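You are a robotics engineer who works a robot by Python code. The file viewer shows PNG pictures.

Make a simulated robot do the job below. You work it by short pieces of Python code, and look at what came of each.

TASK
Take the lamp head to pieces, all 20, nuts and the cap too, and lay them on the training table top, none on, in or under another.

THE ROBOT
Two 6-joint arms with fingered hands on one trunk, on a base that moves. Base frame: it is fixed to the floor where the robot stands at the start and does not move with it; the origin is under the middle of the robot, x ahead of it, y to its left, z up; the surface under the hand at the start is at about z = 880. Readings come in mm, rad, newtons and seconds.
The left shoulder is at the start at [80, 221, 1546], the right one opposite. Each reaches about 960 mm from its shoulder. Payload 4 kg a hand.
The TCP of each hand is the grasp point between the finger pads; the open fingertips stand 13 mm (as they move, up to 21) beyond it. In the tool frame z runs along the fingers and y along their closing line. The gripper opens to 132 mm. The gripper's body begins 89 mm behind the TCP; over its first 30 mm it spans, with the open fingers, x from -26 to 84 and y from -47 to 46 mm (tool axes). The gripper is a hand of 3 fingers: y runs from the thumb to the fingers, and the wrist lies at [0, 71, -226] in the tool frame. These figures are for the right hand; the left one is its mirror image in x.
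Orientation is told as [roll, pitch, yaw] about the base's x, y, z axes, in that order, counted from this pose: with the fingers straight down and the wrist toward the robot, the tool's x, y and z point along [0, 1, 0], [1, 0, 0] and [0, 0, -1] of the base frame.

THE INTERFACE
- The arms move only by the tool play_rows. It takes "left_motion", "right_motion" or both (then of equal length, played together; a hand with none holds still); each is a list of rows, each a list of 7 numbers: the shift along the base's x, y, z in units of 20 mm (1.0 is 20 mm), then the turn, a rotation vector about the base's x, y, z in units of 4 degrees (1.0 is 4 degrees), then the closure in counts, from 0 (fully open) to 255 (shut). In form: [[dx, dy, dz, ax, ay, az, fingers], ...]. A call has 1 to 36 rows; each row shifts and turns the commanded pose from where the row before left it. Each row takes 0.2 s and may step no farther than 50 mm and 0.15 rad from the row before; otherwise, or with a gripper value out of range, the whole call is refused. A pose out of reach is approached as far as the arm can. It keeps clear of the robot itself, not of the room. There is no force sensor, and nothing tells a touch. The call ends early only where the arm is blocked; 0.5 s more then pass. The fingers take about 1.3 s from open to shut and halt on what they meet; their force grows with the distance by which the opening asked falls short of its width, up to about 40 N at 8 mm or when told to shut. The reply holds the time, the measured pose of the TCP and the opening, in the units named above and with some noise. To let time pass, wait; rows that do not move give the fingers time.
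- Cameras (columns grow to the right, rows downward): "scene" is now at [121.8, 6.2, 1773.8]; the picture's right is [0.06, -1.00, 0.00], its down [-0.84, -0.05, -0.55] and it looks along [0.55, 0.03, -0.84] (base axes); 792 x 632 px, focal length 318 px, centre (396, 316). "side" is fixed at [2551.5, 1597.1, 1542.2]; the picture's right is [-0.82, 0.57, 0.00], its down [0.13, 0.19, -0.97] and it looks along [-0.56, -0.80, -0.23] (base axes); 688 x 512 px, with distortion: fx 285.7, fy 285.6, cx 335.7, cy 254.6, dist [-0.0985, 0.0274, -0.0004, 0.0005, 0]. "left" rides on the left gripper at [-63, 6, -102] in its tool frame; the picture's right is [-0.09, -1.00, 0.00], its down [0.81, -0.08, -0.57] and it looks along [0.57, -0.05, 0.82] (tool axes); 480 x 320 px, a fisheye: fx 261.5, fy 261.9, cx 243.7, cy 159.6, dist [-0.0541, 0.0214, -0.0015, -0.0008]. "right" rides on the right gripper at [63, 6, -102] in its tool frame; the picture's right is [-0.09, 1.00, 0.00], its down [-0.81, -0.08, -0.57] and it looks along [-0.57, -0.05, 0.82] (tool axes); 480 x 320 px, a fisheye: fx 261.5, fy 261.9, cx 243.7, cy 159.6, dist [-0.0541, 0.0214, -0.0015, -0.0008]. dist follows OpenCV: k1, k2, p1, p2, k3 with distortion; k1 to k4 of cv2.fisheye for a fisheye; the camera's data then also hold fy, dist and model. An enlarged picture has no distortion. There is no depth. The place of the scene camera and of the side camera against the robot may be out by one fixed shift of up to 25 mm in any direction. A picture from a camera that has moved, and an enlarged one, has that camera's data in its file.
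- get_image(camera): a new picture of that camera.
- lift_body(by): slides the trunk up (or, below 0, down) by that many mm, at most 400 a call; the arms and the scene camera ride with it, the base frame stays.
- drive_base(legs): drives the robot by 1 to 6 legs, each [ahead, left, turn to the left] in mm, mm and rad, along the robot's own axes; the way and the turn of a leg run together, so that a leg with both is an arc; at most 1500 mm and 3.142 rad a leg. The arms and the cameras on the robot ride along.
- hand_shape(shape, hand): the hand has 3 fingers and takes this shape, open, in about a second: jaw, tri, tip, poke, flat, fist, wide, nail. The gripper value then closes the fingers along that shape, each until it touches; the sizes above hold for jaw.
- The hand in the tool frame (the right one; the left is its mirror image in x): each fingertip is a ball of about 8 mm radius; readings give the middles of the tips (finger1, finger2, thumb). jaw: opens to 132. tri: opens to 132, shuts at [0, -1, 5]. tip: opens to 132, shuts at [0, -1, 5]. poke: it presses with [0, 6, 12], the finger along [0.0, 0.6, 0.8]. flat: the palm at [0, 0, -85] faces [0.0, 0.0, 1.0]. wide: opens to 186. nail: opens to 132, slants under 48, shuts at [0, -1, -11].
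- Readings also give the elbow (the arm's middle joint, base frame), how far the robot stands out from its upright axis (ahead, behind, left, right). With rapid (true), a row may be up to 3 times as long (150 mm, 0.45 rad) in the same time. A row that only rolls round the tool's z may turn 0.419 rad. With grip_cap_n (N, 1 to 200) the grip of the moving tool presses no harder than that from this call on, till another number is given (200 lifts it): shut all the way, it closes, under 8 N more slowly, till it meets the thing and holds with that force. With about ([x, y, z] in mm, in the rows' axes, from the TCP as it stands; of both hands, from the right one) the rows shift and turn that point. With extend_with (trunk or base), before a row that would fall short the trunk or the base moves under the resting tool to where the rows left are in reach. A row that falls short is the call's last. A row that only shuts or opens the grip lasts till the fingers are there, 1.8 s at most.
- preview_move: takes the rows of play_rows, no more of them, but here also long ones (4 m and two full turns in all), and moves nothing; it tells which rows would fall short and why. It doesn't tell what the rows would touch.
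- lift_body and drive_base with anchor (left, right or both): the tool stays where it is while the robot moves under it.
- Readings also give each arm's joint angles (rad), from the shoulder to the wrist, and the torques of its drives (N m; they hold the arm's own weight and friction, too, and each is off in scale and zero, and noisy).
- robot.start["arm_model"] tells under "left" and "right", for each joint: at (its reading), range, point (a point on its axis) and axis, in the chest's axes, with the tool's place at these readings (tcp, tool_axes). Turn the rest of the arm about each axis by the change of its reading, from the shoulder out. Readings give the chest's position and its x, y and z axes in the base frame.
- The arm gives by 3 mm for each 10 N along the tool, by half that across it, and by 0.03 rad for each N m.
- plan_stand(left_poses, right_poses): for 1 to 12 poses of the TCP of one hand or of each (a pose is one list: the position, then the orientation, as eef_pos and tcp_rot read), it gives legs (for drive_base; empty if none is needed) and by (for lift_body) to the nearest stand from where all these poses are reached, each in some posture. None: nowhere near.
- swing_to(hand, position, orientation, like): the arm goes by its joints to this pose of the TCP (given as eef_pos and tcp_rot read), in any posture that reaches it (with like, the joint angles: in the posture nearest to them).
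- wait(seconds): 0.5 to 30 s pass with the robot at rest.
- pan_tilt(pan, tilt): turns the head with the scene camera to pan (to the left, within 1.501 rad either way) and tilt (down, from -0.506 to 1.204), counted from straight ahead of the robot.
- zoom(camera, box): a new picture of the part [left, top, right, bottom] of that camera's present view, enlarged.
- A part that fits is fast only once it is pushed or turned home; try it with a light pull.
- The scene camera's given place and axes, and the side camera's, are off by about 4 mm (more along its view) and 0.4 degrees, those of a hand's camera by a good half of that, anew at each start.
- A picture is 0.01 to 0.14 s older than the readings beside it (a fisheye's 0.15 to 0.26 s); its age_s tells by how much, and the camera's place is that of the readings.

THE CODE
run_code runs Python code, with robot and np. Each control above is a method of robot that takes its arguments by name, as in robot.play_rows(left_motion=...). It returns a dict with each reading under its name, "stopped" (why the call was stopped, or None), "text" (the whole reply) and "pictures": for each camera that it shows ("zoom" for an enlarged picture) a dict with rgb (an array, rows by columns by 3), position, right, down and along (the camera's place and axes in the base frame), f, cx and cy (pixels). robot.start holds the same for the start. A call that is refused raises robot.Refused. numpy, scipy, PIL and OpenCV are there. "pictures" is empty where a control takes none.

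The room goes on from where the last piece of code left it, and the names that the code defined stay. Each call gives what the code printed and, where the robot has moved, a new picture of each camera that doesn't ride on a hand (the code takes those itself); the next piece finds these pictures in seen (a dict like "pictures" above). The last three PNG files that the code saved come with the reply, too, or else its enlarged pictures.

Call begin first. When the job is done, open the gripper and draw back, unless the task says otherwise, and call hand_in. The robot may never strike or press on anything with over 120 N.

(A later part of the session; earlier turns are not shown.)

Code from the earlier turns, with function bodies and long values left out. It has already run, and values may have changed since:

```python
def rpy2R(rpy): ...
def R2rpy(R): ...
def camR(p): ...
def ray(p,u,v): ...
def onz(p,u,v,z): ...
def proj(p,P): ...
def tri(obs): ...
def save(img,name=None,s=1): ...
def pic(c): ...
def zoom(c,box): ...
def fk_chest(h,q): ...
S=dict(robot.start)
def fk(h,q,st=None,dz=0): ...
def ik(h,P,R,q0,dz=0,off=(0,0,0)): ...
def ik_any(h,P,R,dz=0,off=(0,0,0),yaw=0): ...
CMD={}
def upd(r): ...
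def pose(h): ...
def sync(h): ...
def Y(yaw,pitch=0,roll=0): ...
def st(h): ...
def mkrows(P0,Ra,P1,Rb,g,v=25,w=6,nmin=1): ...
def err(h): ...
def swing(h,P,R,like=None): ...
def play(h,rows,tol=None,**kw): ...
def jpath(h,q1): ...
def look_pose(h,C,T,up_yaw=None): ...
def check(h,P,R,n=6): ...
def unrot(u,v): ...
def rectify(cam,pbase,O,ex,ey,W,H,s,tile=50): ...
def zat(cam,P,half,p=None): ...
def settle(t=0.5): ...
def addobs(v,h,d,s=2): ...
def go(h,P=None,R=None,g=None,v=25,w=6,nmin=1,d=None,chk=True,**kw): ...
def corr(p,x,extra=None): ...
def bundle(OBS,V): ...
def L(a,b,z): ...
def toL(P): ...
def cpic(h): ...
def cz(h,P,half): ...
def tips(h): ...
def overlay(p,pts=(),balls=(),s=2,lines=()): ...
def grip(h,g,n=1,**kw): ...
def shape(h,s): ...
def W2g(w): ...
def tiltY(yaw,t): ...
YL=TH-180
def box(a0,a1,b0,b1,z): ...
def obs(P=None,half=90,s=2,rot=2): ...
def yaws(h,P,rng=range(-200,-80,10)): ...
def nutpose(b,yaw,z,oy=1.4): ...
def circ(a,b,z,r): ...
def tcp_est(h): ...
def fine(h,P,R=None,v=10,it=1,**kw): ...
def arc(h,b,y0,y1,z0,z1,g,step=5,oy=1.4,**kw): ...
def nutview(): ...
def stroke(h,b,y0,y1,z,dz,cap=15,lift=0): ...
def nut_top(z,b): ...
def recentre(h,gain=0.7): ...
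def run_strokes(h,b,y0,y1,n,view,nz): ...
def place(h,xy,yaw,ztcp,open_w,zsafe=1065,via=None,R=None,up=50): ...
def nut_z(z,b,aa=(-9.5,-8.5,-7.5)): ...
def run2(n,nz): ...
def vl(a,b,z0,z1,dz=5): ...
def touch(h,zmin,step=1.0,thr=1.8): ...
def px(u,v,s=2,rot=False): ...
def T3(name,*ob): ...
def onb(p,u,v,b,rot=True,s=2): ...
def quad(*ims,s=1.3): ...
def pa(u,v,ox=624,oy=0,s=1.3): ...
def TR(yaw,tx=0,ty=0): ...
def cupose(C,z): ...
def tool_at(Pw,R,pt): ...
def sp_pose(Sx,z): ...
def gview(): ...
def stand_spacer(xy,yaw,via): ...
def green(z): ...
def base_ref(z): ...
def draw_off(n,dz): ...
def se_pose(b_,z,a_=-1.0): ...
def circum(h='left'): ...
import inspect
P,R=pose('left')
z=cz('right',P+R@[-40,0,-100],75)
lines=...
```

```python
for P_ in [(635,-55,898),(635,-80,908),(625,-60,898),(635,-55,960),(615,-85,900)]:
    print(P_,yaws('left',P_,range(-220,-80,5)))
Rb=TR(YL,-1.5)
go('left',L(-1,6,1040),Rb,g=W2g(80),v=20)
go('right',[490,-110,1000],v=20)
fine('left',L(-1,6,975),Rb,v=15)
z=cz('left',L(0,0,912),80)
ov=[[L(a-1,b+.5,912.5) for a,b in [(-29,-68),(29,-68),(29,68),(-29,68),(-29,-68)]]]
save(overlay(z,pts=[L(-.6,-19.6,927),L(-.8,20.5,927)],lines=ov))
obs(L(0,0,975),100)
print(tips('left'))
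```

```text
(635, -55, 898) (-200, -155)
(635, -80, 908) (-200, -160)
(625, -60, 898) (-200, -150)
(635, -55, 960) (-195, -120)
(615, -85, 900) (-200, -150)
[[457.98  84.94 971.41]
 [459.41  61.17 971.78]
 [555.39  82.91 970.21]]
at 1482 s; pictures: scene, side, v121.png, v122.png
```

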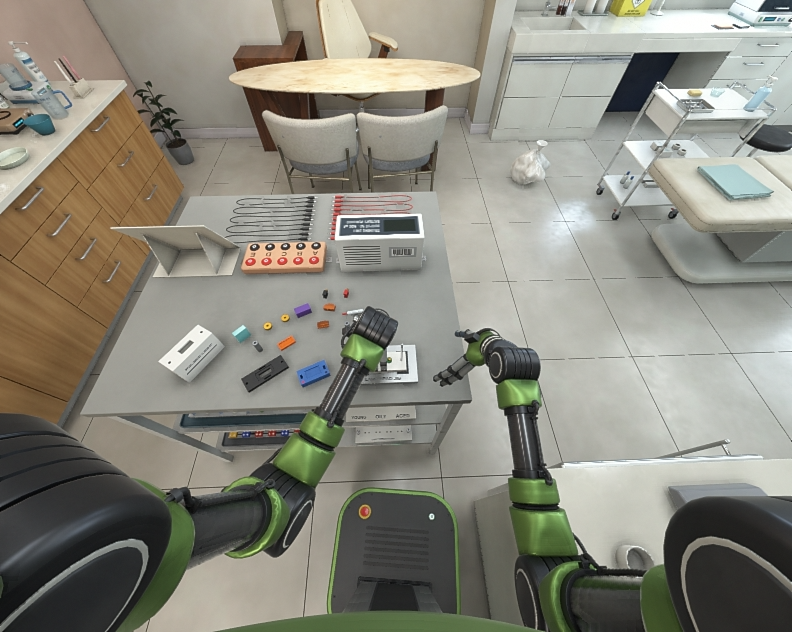

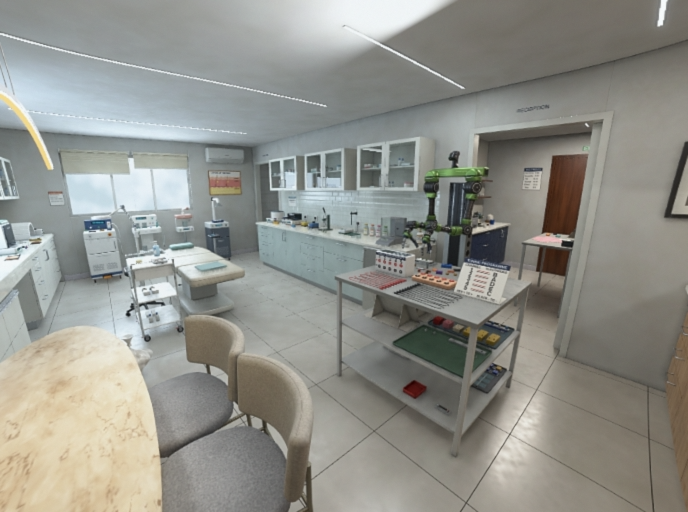

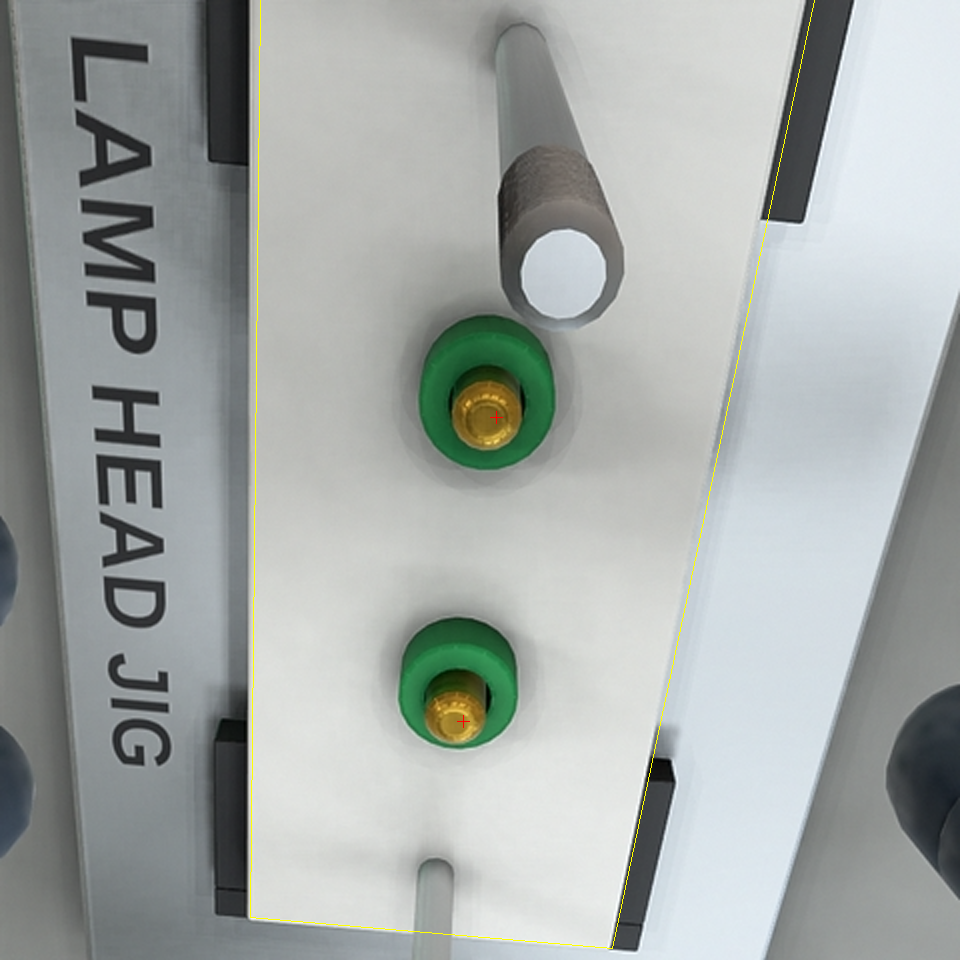

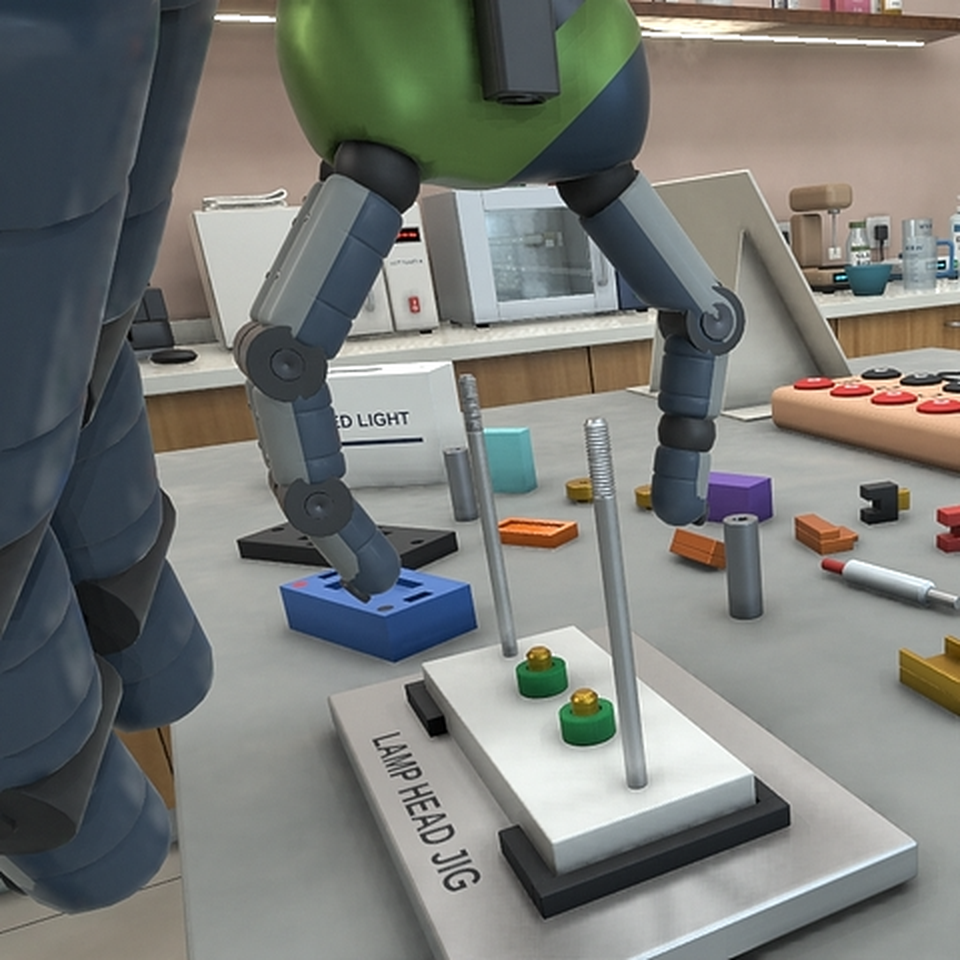

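```python
fine('left',L(-1.5,6,935),Rb,v=10)
go('left',L(-1.5,6,920),v=5); settle(); print(err('left'))
go('left',L(-1.5,6,913.5),v=2); settle(); print(err('left'))
obs(L(0,0,970),95)
save(pic('left'),s=2)
print(tips('left'))
```

```text
(array([-0.14, -1.35, -1.2 ]), array([-0.09, -0.25,  0.22]))
(array([ 0.56, -1.05, -1.6 ]), array([-0.09, -0.25,  0.22]))
[[458.78  84.34 908.01]
 [460.21  60.57 908.38]
 [556.19  82.31 906.81]]
at 1488 s; pictures: scene, side, v123.png, v124.png
```

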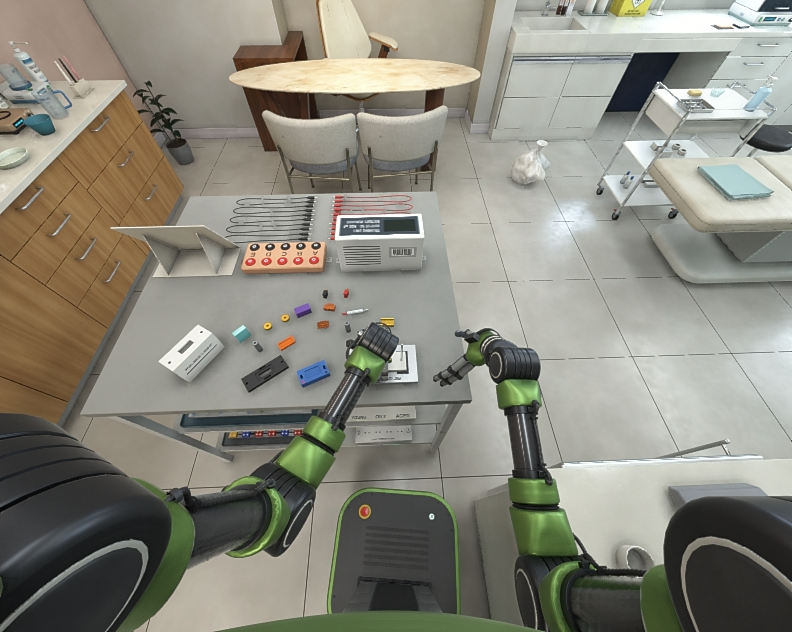

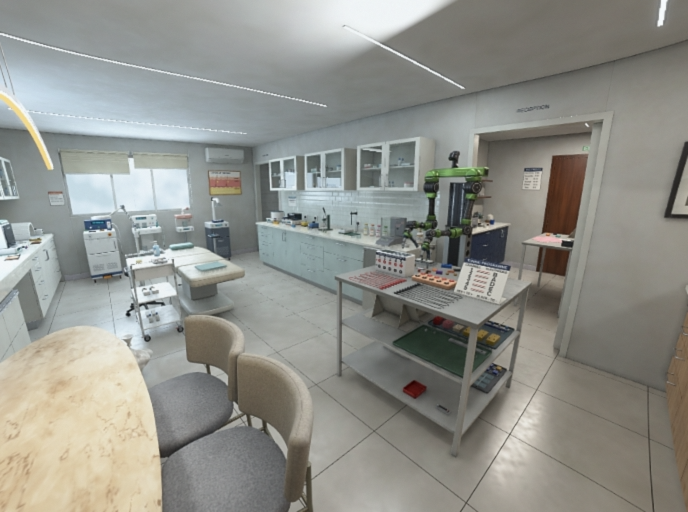

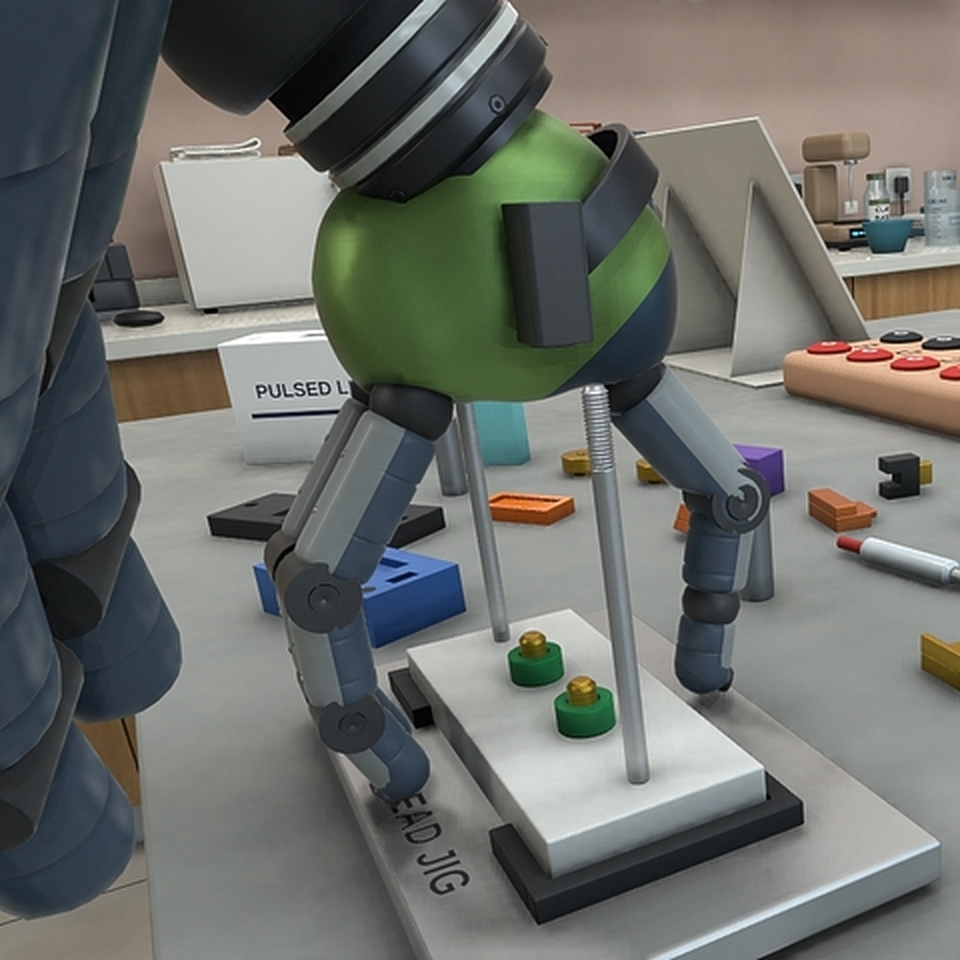

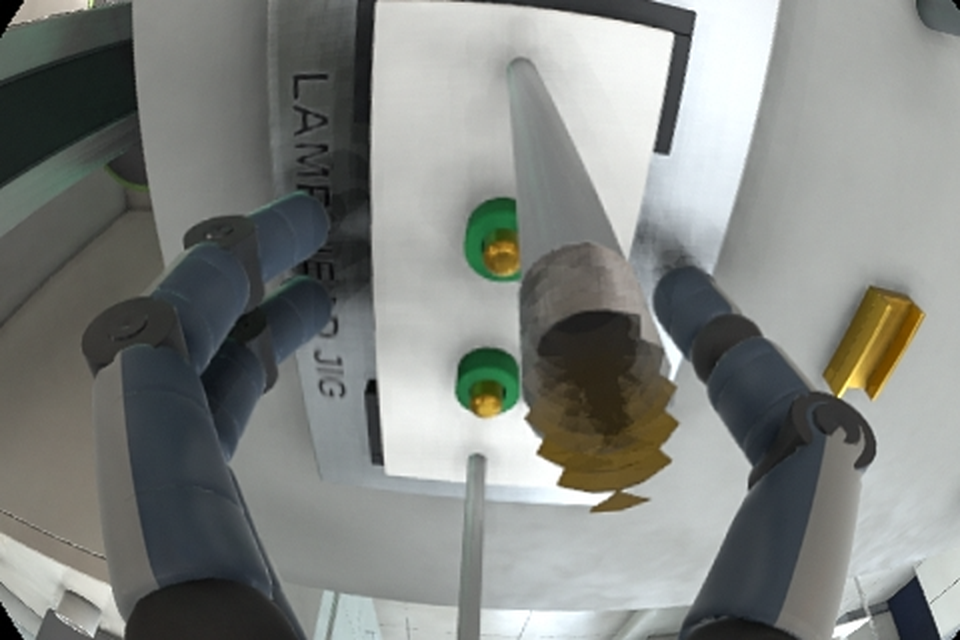

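```python
print(grip('left',W2g(62),grip_cap_n=6))
print(grip('left',255,grip_cap_n=6)); settle(); print(err('left'),S['left_fingertips'])
print(grip('left',255,grip_cap_n=20)); settle(0.8); print(err('left'),S['left_fingertips'])
a=cz('right',L(0,0,915),75)
go('left',d=[0,0,6],v=2); settle(); print(err('left'),S['left_width'])
b=cz('right',L(0,0,915),75)
quad(a,b,s=1.6)
```

```text
61.2
54.2
(array([ 0.66, -1.15, -2.  ]), array([-0.09, -0.25,  0.22])) [[-11.8, 35.1, 5.2], [11.7, 34.8, 4.2], [0.8, -35.9, 4.3]]
53.0
(array([ 0.86, -1.05, -2.1 ]), array([-0.09, -0.25,  0.22])) [[-12.2, 34.4, 5.3], [12.3, 33.6, 4.9], [-0.1, -34.5, 2.7]]
(array([ 1.16, -2.25, -1.3 ]), array([-0.03, -0.24,  0.22])) 53.0
at 1494 s; pictures: scene, side, v125.png
```

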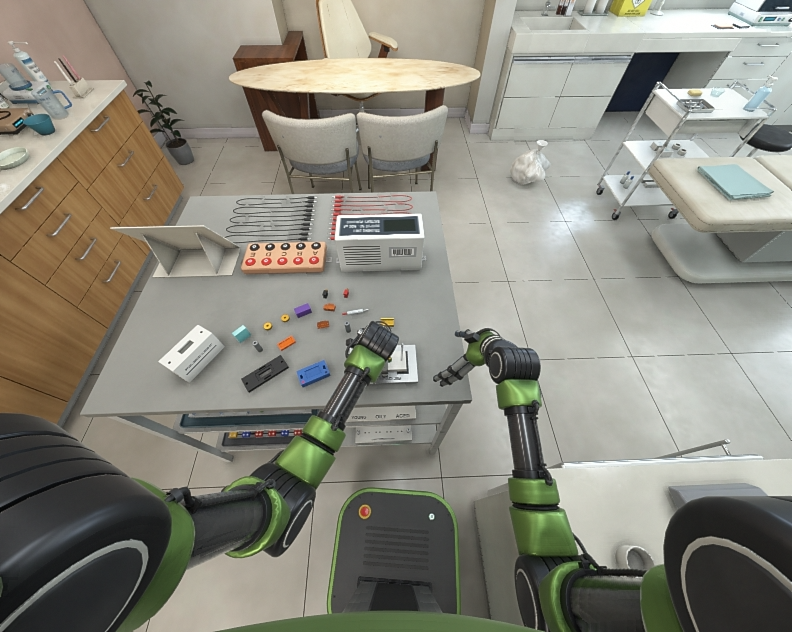

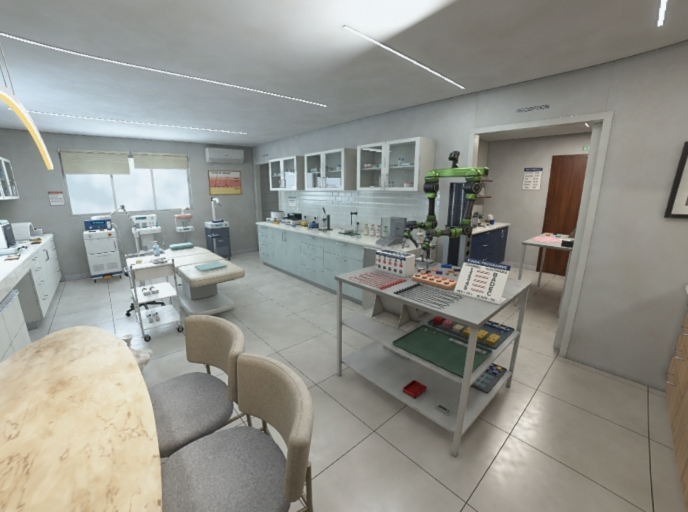

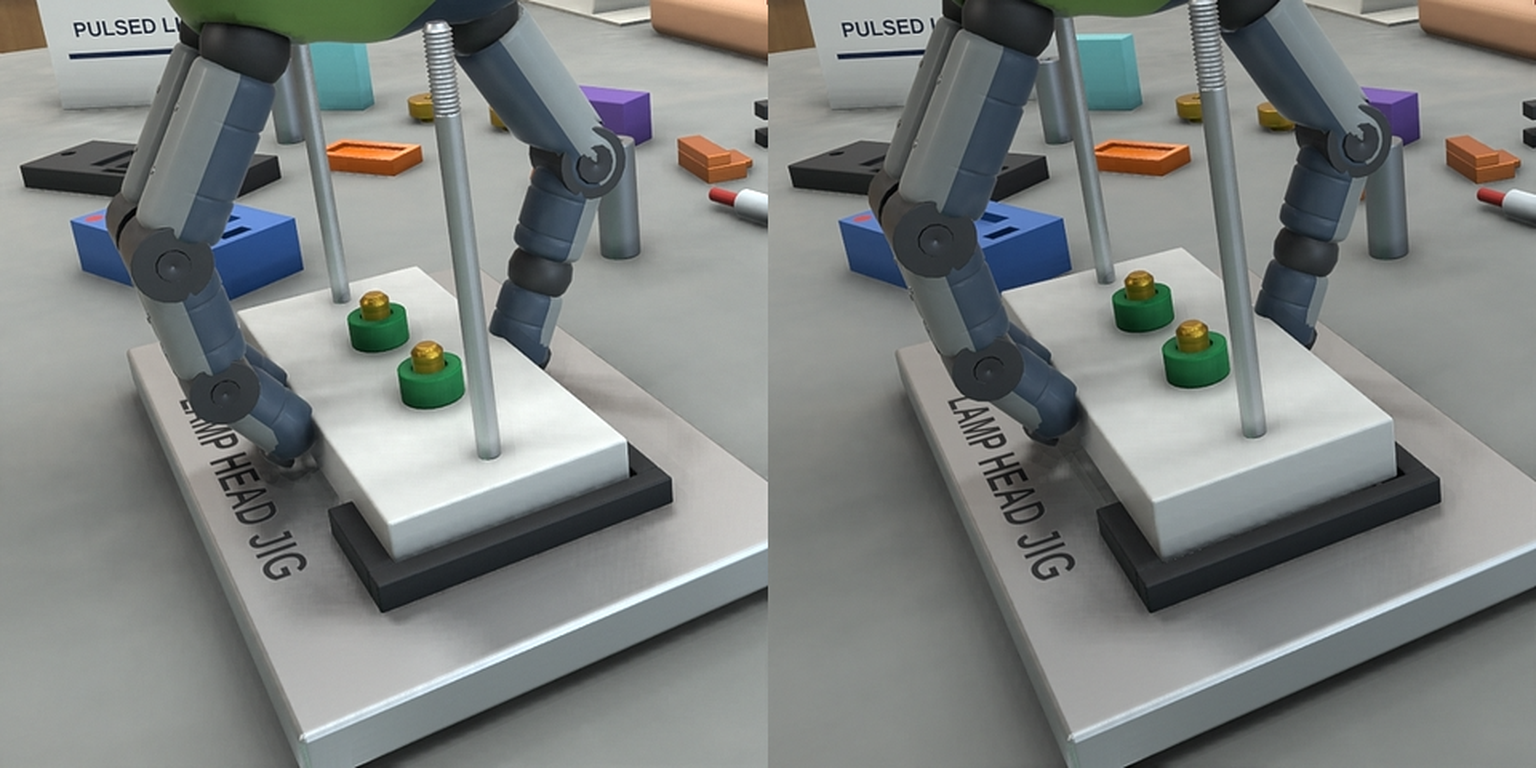

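```python
go('left',d=[0,0,28],v=5)
go('right',[490,-140,1060],v=20)
go('right',[600,-270,1050],v=25)
OBS2=([612,-245,980],tiltY(160,-33))
go('right',*OBS2,v=20)
Rb2=TR(-180,-1.5)
go('left',[635,-52,945],Rb2,v=12)
settle()
go('left',d=[0,0,-30],v=6); settle()
obs(np.array([635,-58,915]),100)
save(zat('scene',np.array([620,-20,890]),130))
st('left')
```

```text
left pos [636.  -53.4 915.1] rpy [   0.11   -1.2  -179.85] w 52.8 q [-0.51  0.55  0.    0.83 -0.44 -0.82 -2.41] t 1507.7
at 1508 s; pictures: scene, side, v126.png, v127.png
```

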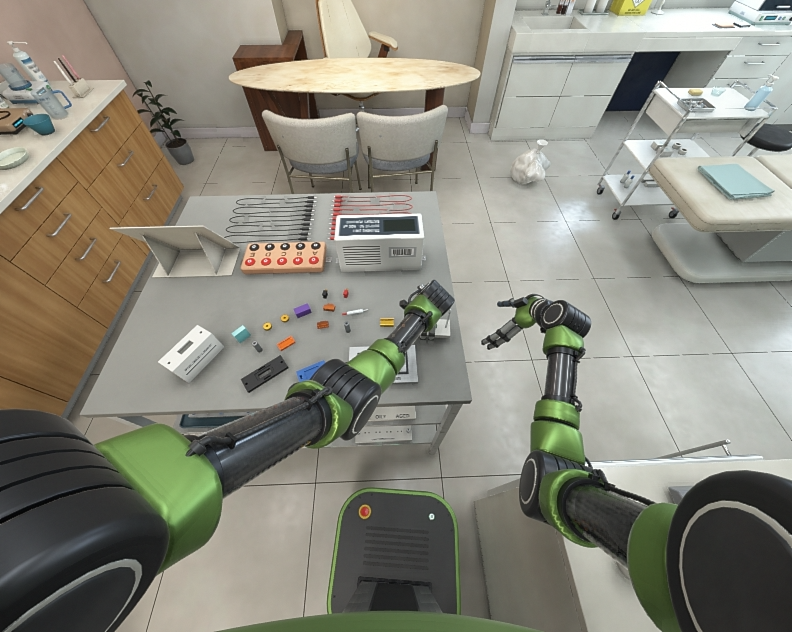

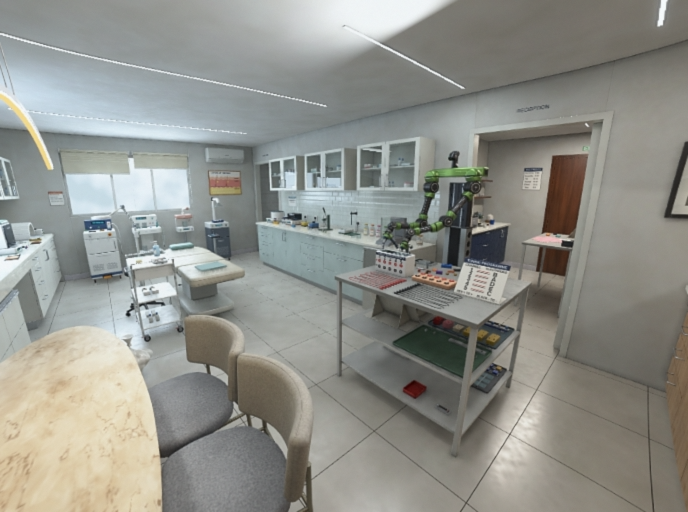

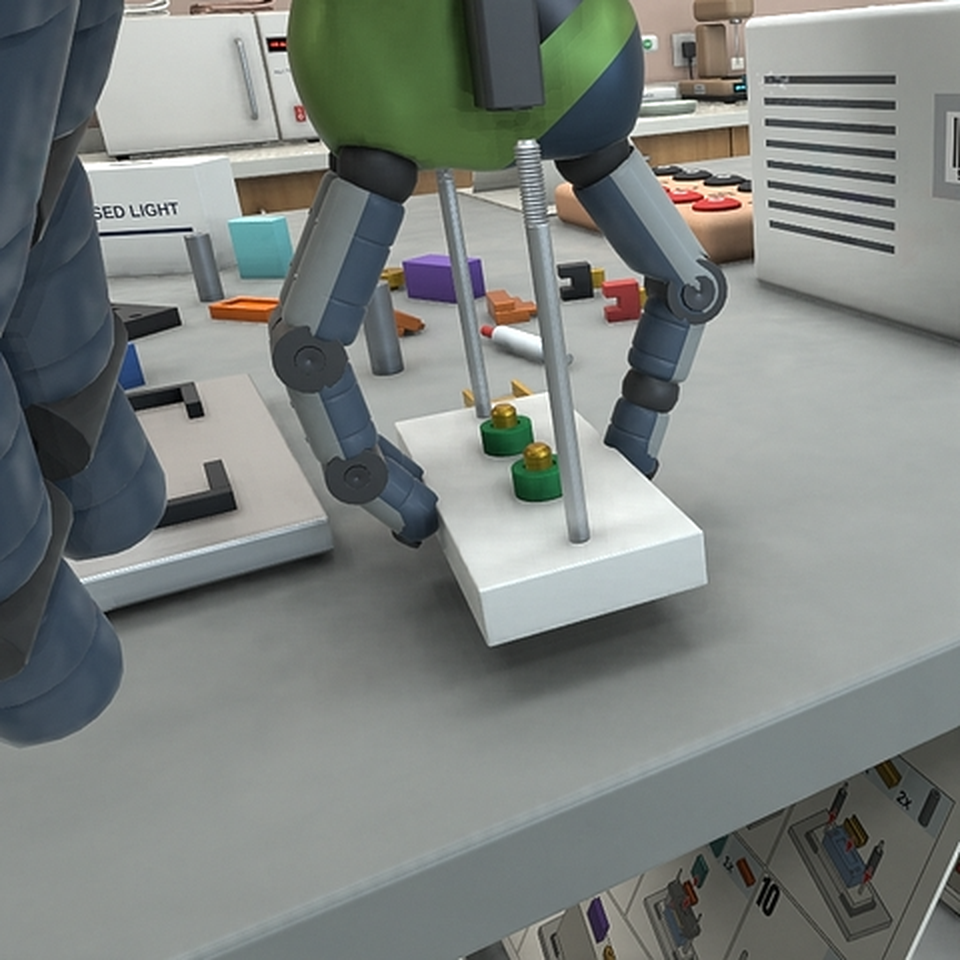

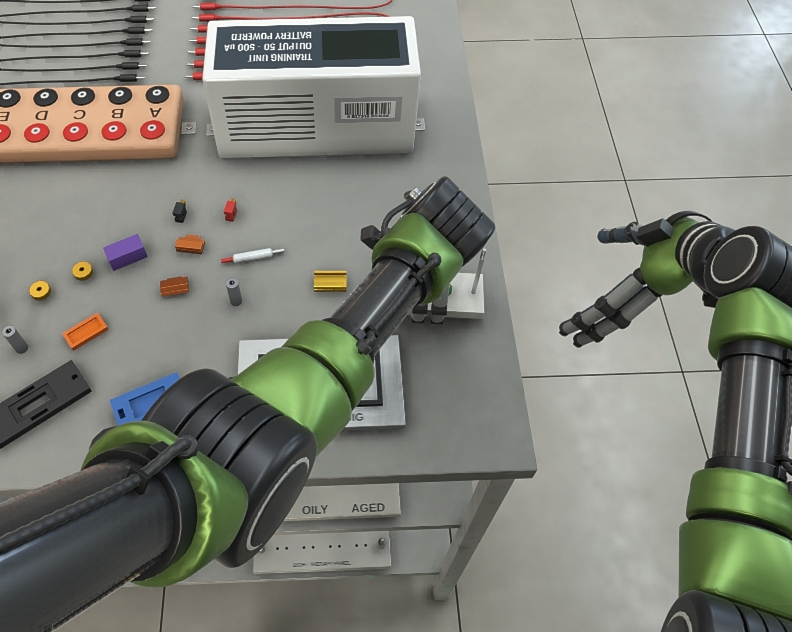

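```python
go('left',d=[1,0,-11],v=4)
print(CMD['left'][0],err('left'))
touch('left',895)
a=cz('right',np.array([635,-58,900]),75)
print(grip('left',W2g(68))); settle()
b=cz('right',np.array([635,-58,900]),75)
quad(a,b,s=1.6); st('left')
```

```text
[636. -52. 904.] (array([-1.6, -3. , -1.7]), array([-0.11, -0.3 ,  0.15]))
[(np.float64(903.0), np.float64(-1.2), np.float64(0.3), np.float64(-0.4)), (np.float64(902.0), np.float64(-3.2), np.float64(0.6), np.float64(0.1)), (np.float64(901.0), np.float64(-2.0), np.float64(0.4), np.float64(0.0)), (np.float64(900.0), np.float64(-1.4), np.float64(-0.0), np.float64(-0.1)), (np.float64(899.0), np.float64(-3.2), np.float64(0.2), np.float64(-0.1)), (np.float64(898.0), np.float64(-2.5), np.float64(-2.7), np.float64(-0.3))]
67.8
left pos [635.3 -53.9 895.2] rpy [   0.11   -1.2  -179.85] w 68.4 q [-0.51  0.58  0.    0.71 -0.47 -0.74 -2.36] t 1514.0
at 1514 s; pictures: scene, side, v128.png
```

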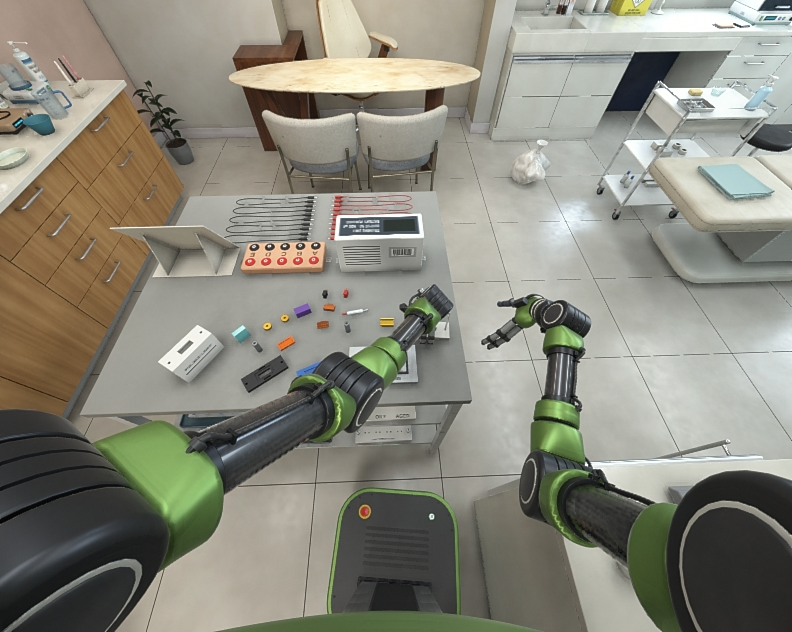

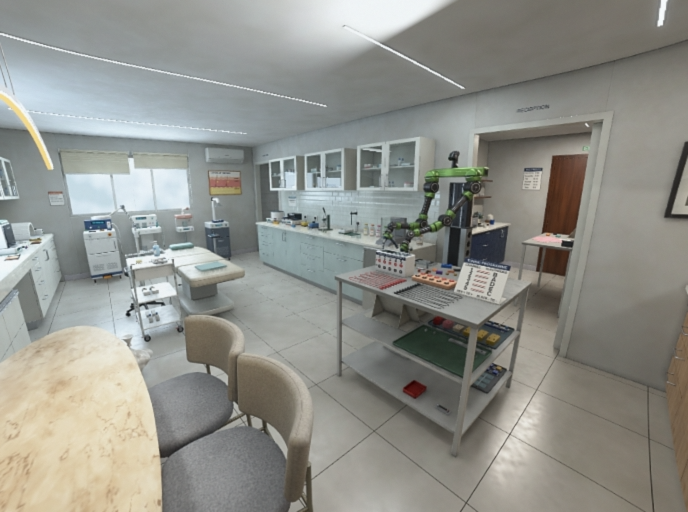

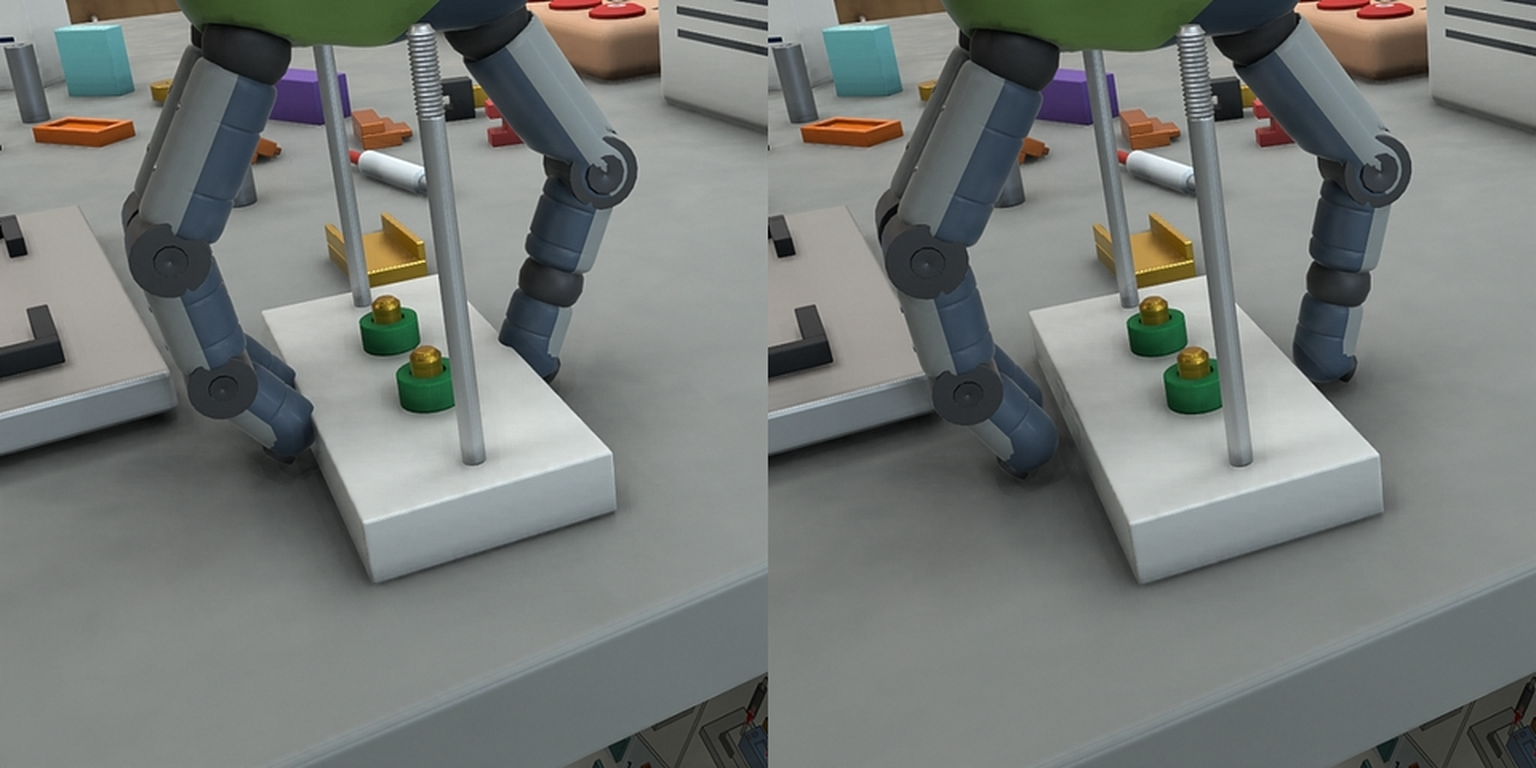

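```python
go('left',d=[0,0,40],v=8)
Rs2=TR(-180,-1)
fine('left',[637,-80,935],Rs2,v=8,g=W2g(30))
settle()
z=cz('left',np.array([635,-70,905]),45)
zs=z
save(overlay(z,pts=[[635,-80,913],[635,-40,913]]))
zr=cz('right',np.array([635,-70,905]),40)
save(overlay(zr,pts=[[635,-80,913],[635,-40,913]]))
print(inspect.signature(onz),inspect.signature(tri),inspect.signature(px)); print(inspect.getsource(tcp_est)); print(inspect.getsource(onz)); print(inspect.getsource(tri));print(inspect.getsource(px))
```

```text
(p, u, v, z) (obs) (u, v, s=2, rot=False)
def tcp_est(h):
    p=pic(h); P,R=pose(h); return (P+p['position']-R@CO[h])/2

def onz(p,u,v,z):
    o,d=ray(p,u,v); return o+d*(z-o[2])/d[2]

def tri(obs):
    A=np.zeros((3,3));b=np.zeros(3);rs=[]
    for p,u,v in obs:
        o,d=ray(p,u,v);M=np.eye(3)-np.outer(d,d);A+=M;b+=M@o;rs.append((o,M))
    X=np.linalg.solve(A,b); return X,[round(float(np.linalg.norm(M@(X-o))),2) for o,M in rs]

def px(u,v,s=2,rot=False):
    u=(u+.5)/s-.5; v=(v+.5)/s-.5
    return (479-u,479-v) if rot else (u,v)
at 1518 s; pictures: scene, side, v129.png, v130.png
```

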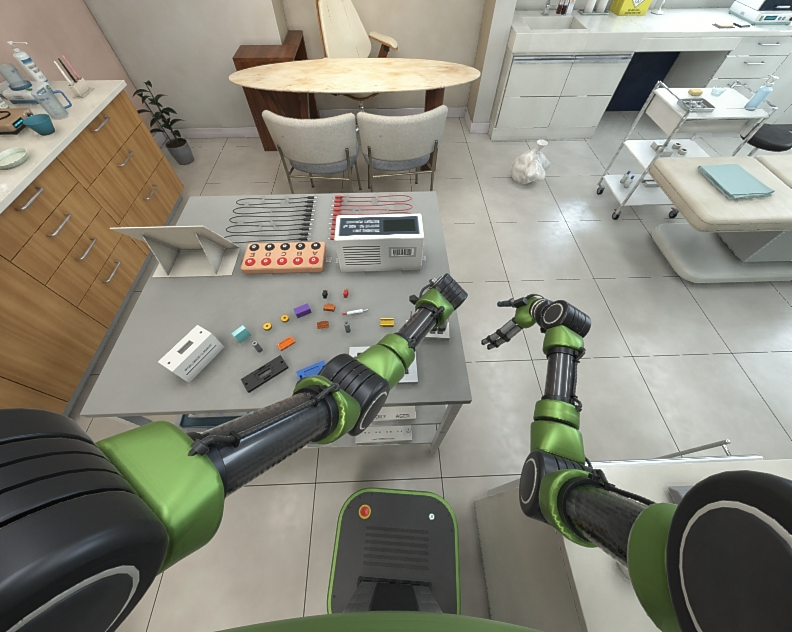

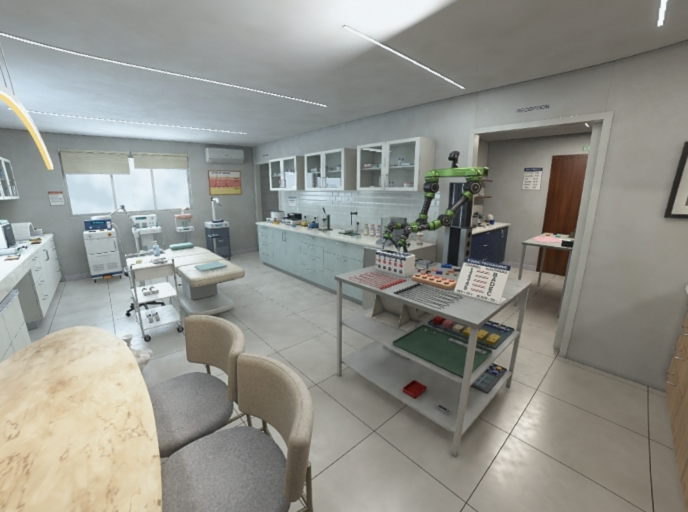

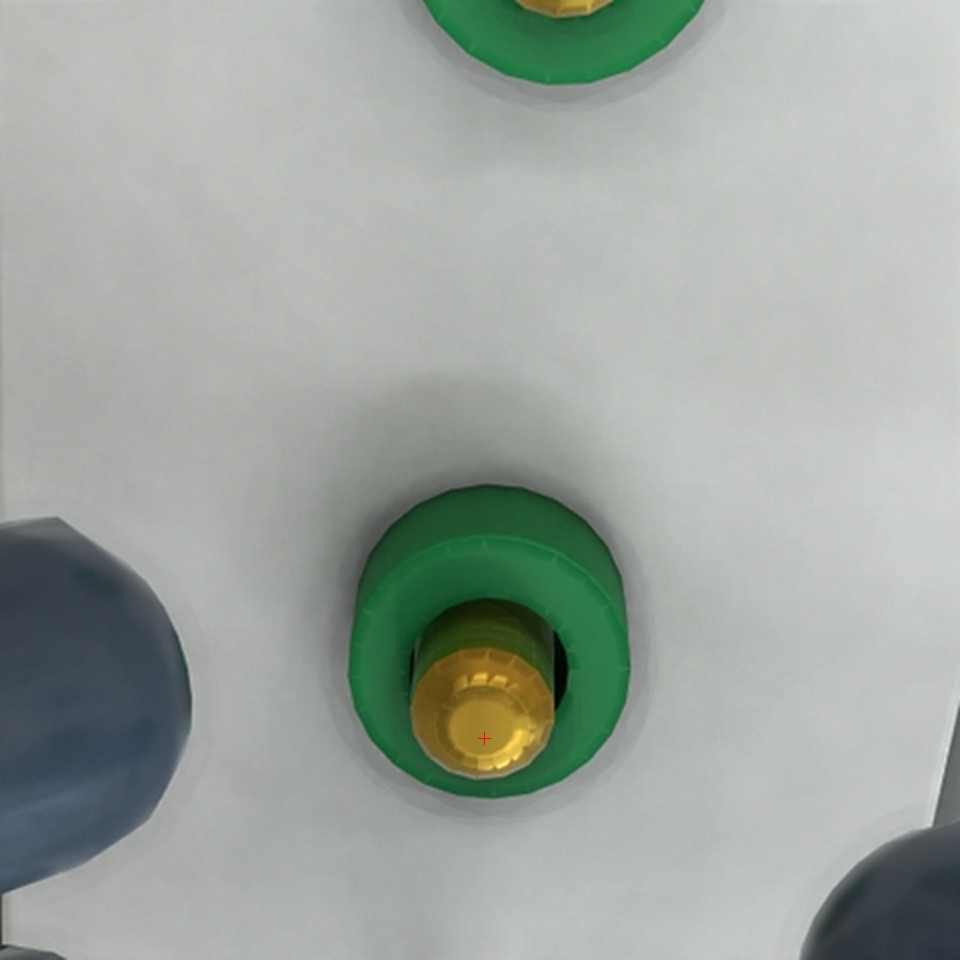

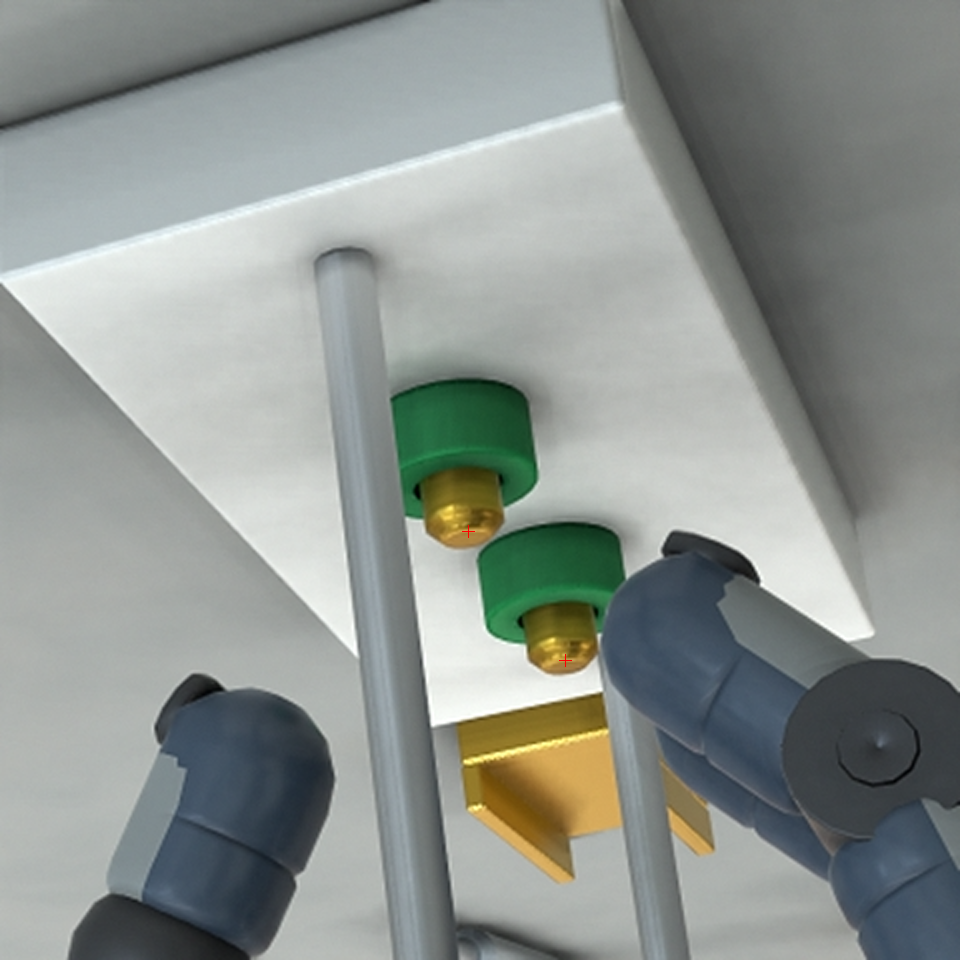

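```python
N1=onz(zs,*px(481,726),913); print(N1)
go('left',g=W2g(20),d=[0,0,0])
Pg=np.array([N1[0]+2.6,N1[1],917.])
fine('left',Pg,Rs2,v=6,it=2)
touch('left',908.5,step=0.7,thr=1.5)
st('left')
a=cz('right',np.array([635,-79,905]),32)
b=cz('left',np.array([635,-79,905]),32)
quad(a,b,s=1.6)
```

```text
[634.75 -79.33 913.  ]
[(np.float64(916.3), np.float64(0.5), np.float64(0.3), np.float64(0.1)), (np.float64(915.6), np.float64(-1.4), np.float64(0.3), np.float64(-0.1)), (np.float64(914.9), np.float64(-0.6), np.float64(-0.1), np.float64(0.0)), (np.float64(914.2), np.float64(0.6), np.float64(0.5), np.float64(-0.2)), (np.float64(913.5), np.float64(-0.2), np.float64(0.9), np.float64(-0.1)), (np.float64(912.8), np.float64(1.4), np.float64(0.3), np.float64(-0.3)), (np.float64(912.1), np.float64(-1.0), np.float64(-0.1), np.float64(0.1)), (np.float64(911.4), np.float64(-0.2), np.float64(-1.1), np.float64(0.4)), (np.float64(910.7), np.float64(-0.1), np.float64(-1.2), np.float64(-0.6)), (np.float64(910.0), np.float64(1.6), np.float64(-1.1), np.float64(-0.7)), (np.float64(909.3), np.float64(2.0), np.float64(-1.2), np.float64(-0.8))]
left pos [639.5 -81.4 911.3] rpy [   0.11   -1.15 -179.68] w 20.6 q [-0.55  0.64  0.    0.66 -0.5  -0.76 -2.32] t 1526.7
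at 1527 s; pictures: scene, side, v131.png
```

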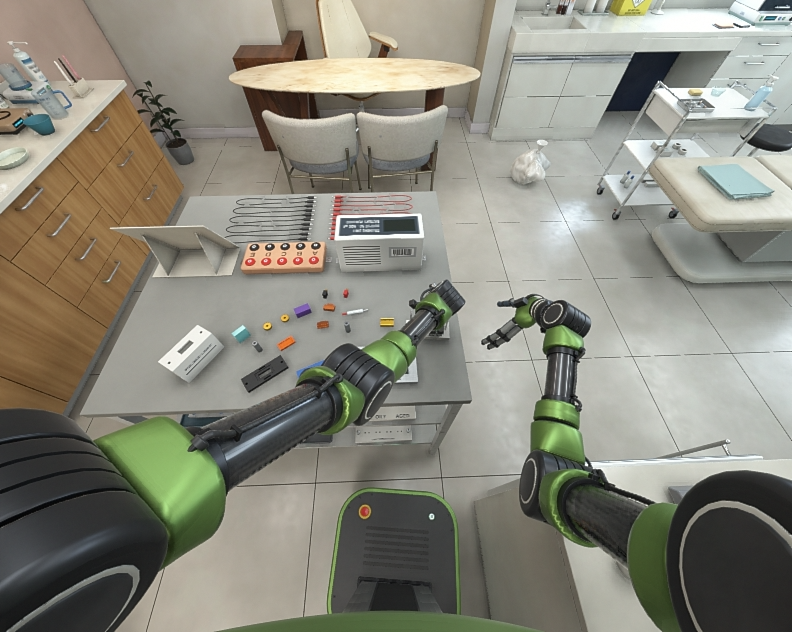

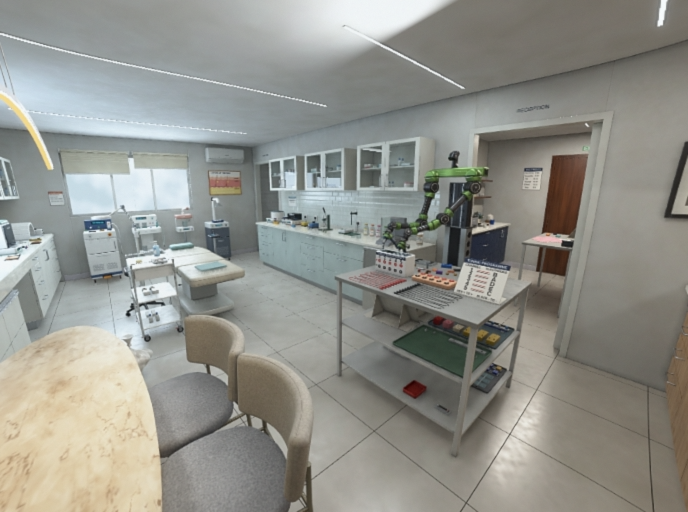

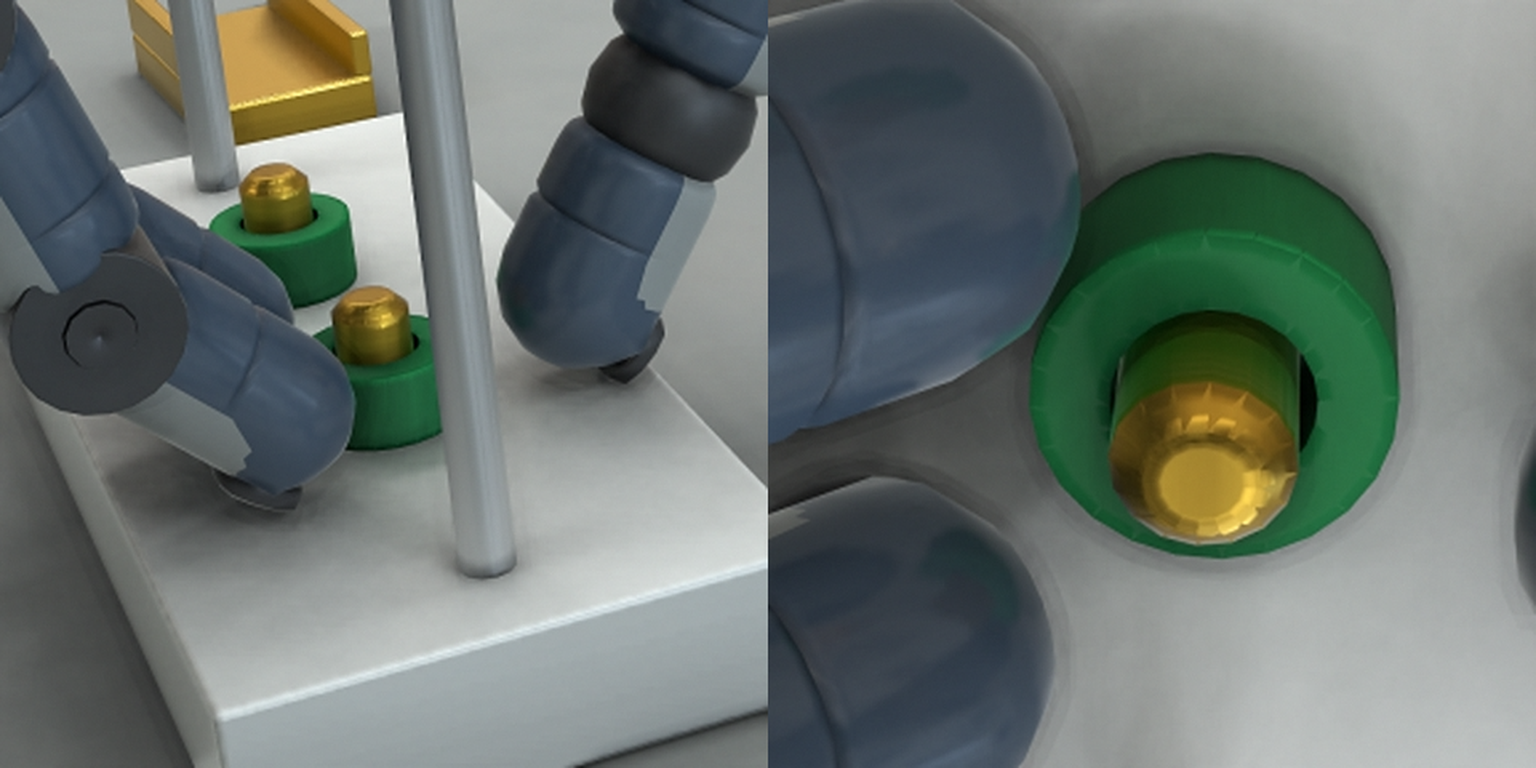

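```python
def avgP(h,n=4):
    Ps=[]
    for i in range(n):
        settle(0.5); Ps.append(tcp_est(h))
    return np.mean(Ps,0)
go('left',d=[0,0,3.2],v=2)
e=avgP('left',3)-CMD['left'][0]; print(e)
go('left',d=[-e[0],-e[1],0]); 
go('left',d=[0,0,-1.0]); print(avgP('left',2),CMD['left'][0])
Q=np.array([635,-79,907])
print(grip('left',255,grip_cap_n=3),circum(),err('left'),S['time_s'])
a=cz('right',Q,30); a2=cz('left',Q,30)
go('left',d=[0,0,5],v=5); print(S['left_width'],circum(),err('left'),S['time_s'])
b=cz('right',Q,30); b2=cz('left',Q,30)
settle(1.0); print(S['left_width'],circum(),err('left'),S['time_s'])
c=cz('right',Q,30); c2=cz('left',Q,30)
quad(a,b,c); quad(a2,b2,c2)
```

```text
[ 1.13 -1.25  0.45]
[636.22 -79.45 912.93] [636.22 -78.08 911.5 ]
1.3 (array([-0.14,  3.39]), 12.9) (array([ 1.18, -0.72,  1.4 ]), array([-0.06,  0.26,  0.15])) 1532.1
0.1 (array([-0.54,  4.39]), 12.3) (array([ 0.18,  0.48, -0.3 ]), array([-0.06,  0.26,  0.15])) 1532.8
0.1 (array([-0.51,  4.65]), 12.3) (array([0.18, 0.38, 0.  ]), array([-0.06,  0.26,  0.15])) 1533.8
at 1534 s; pictures: scene, side, v132.png, v133.png
```

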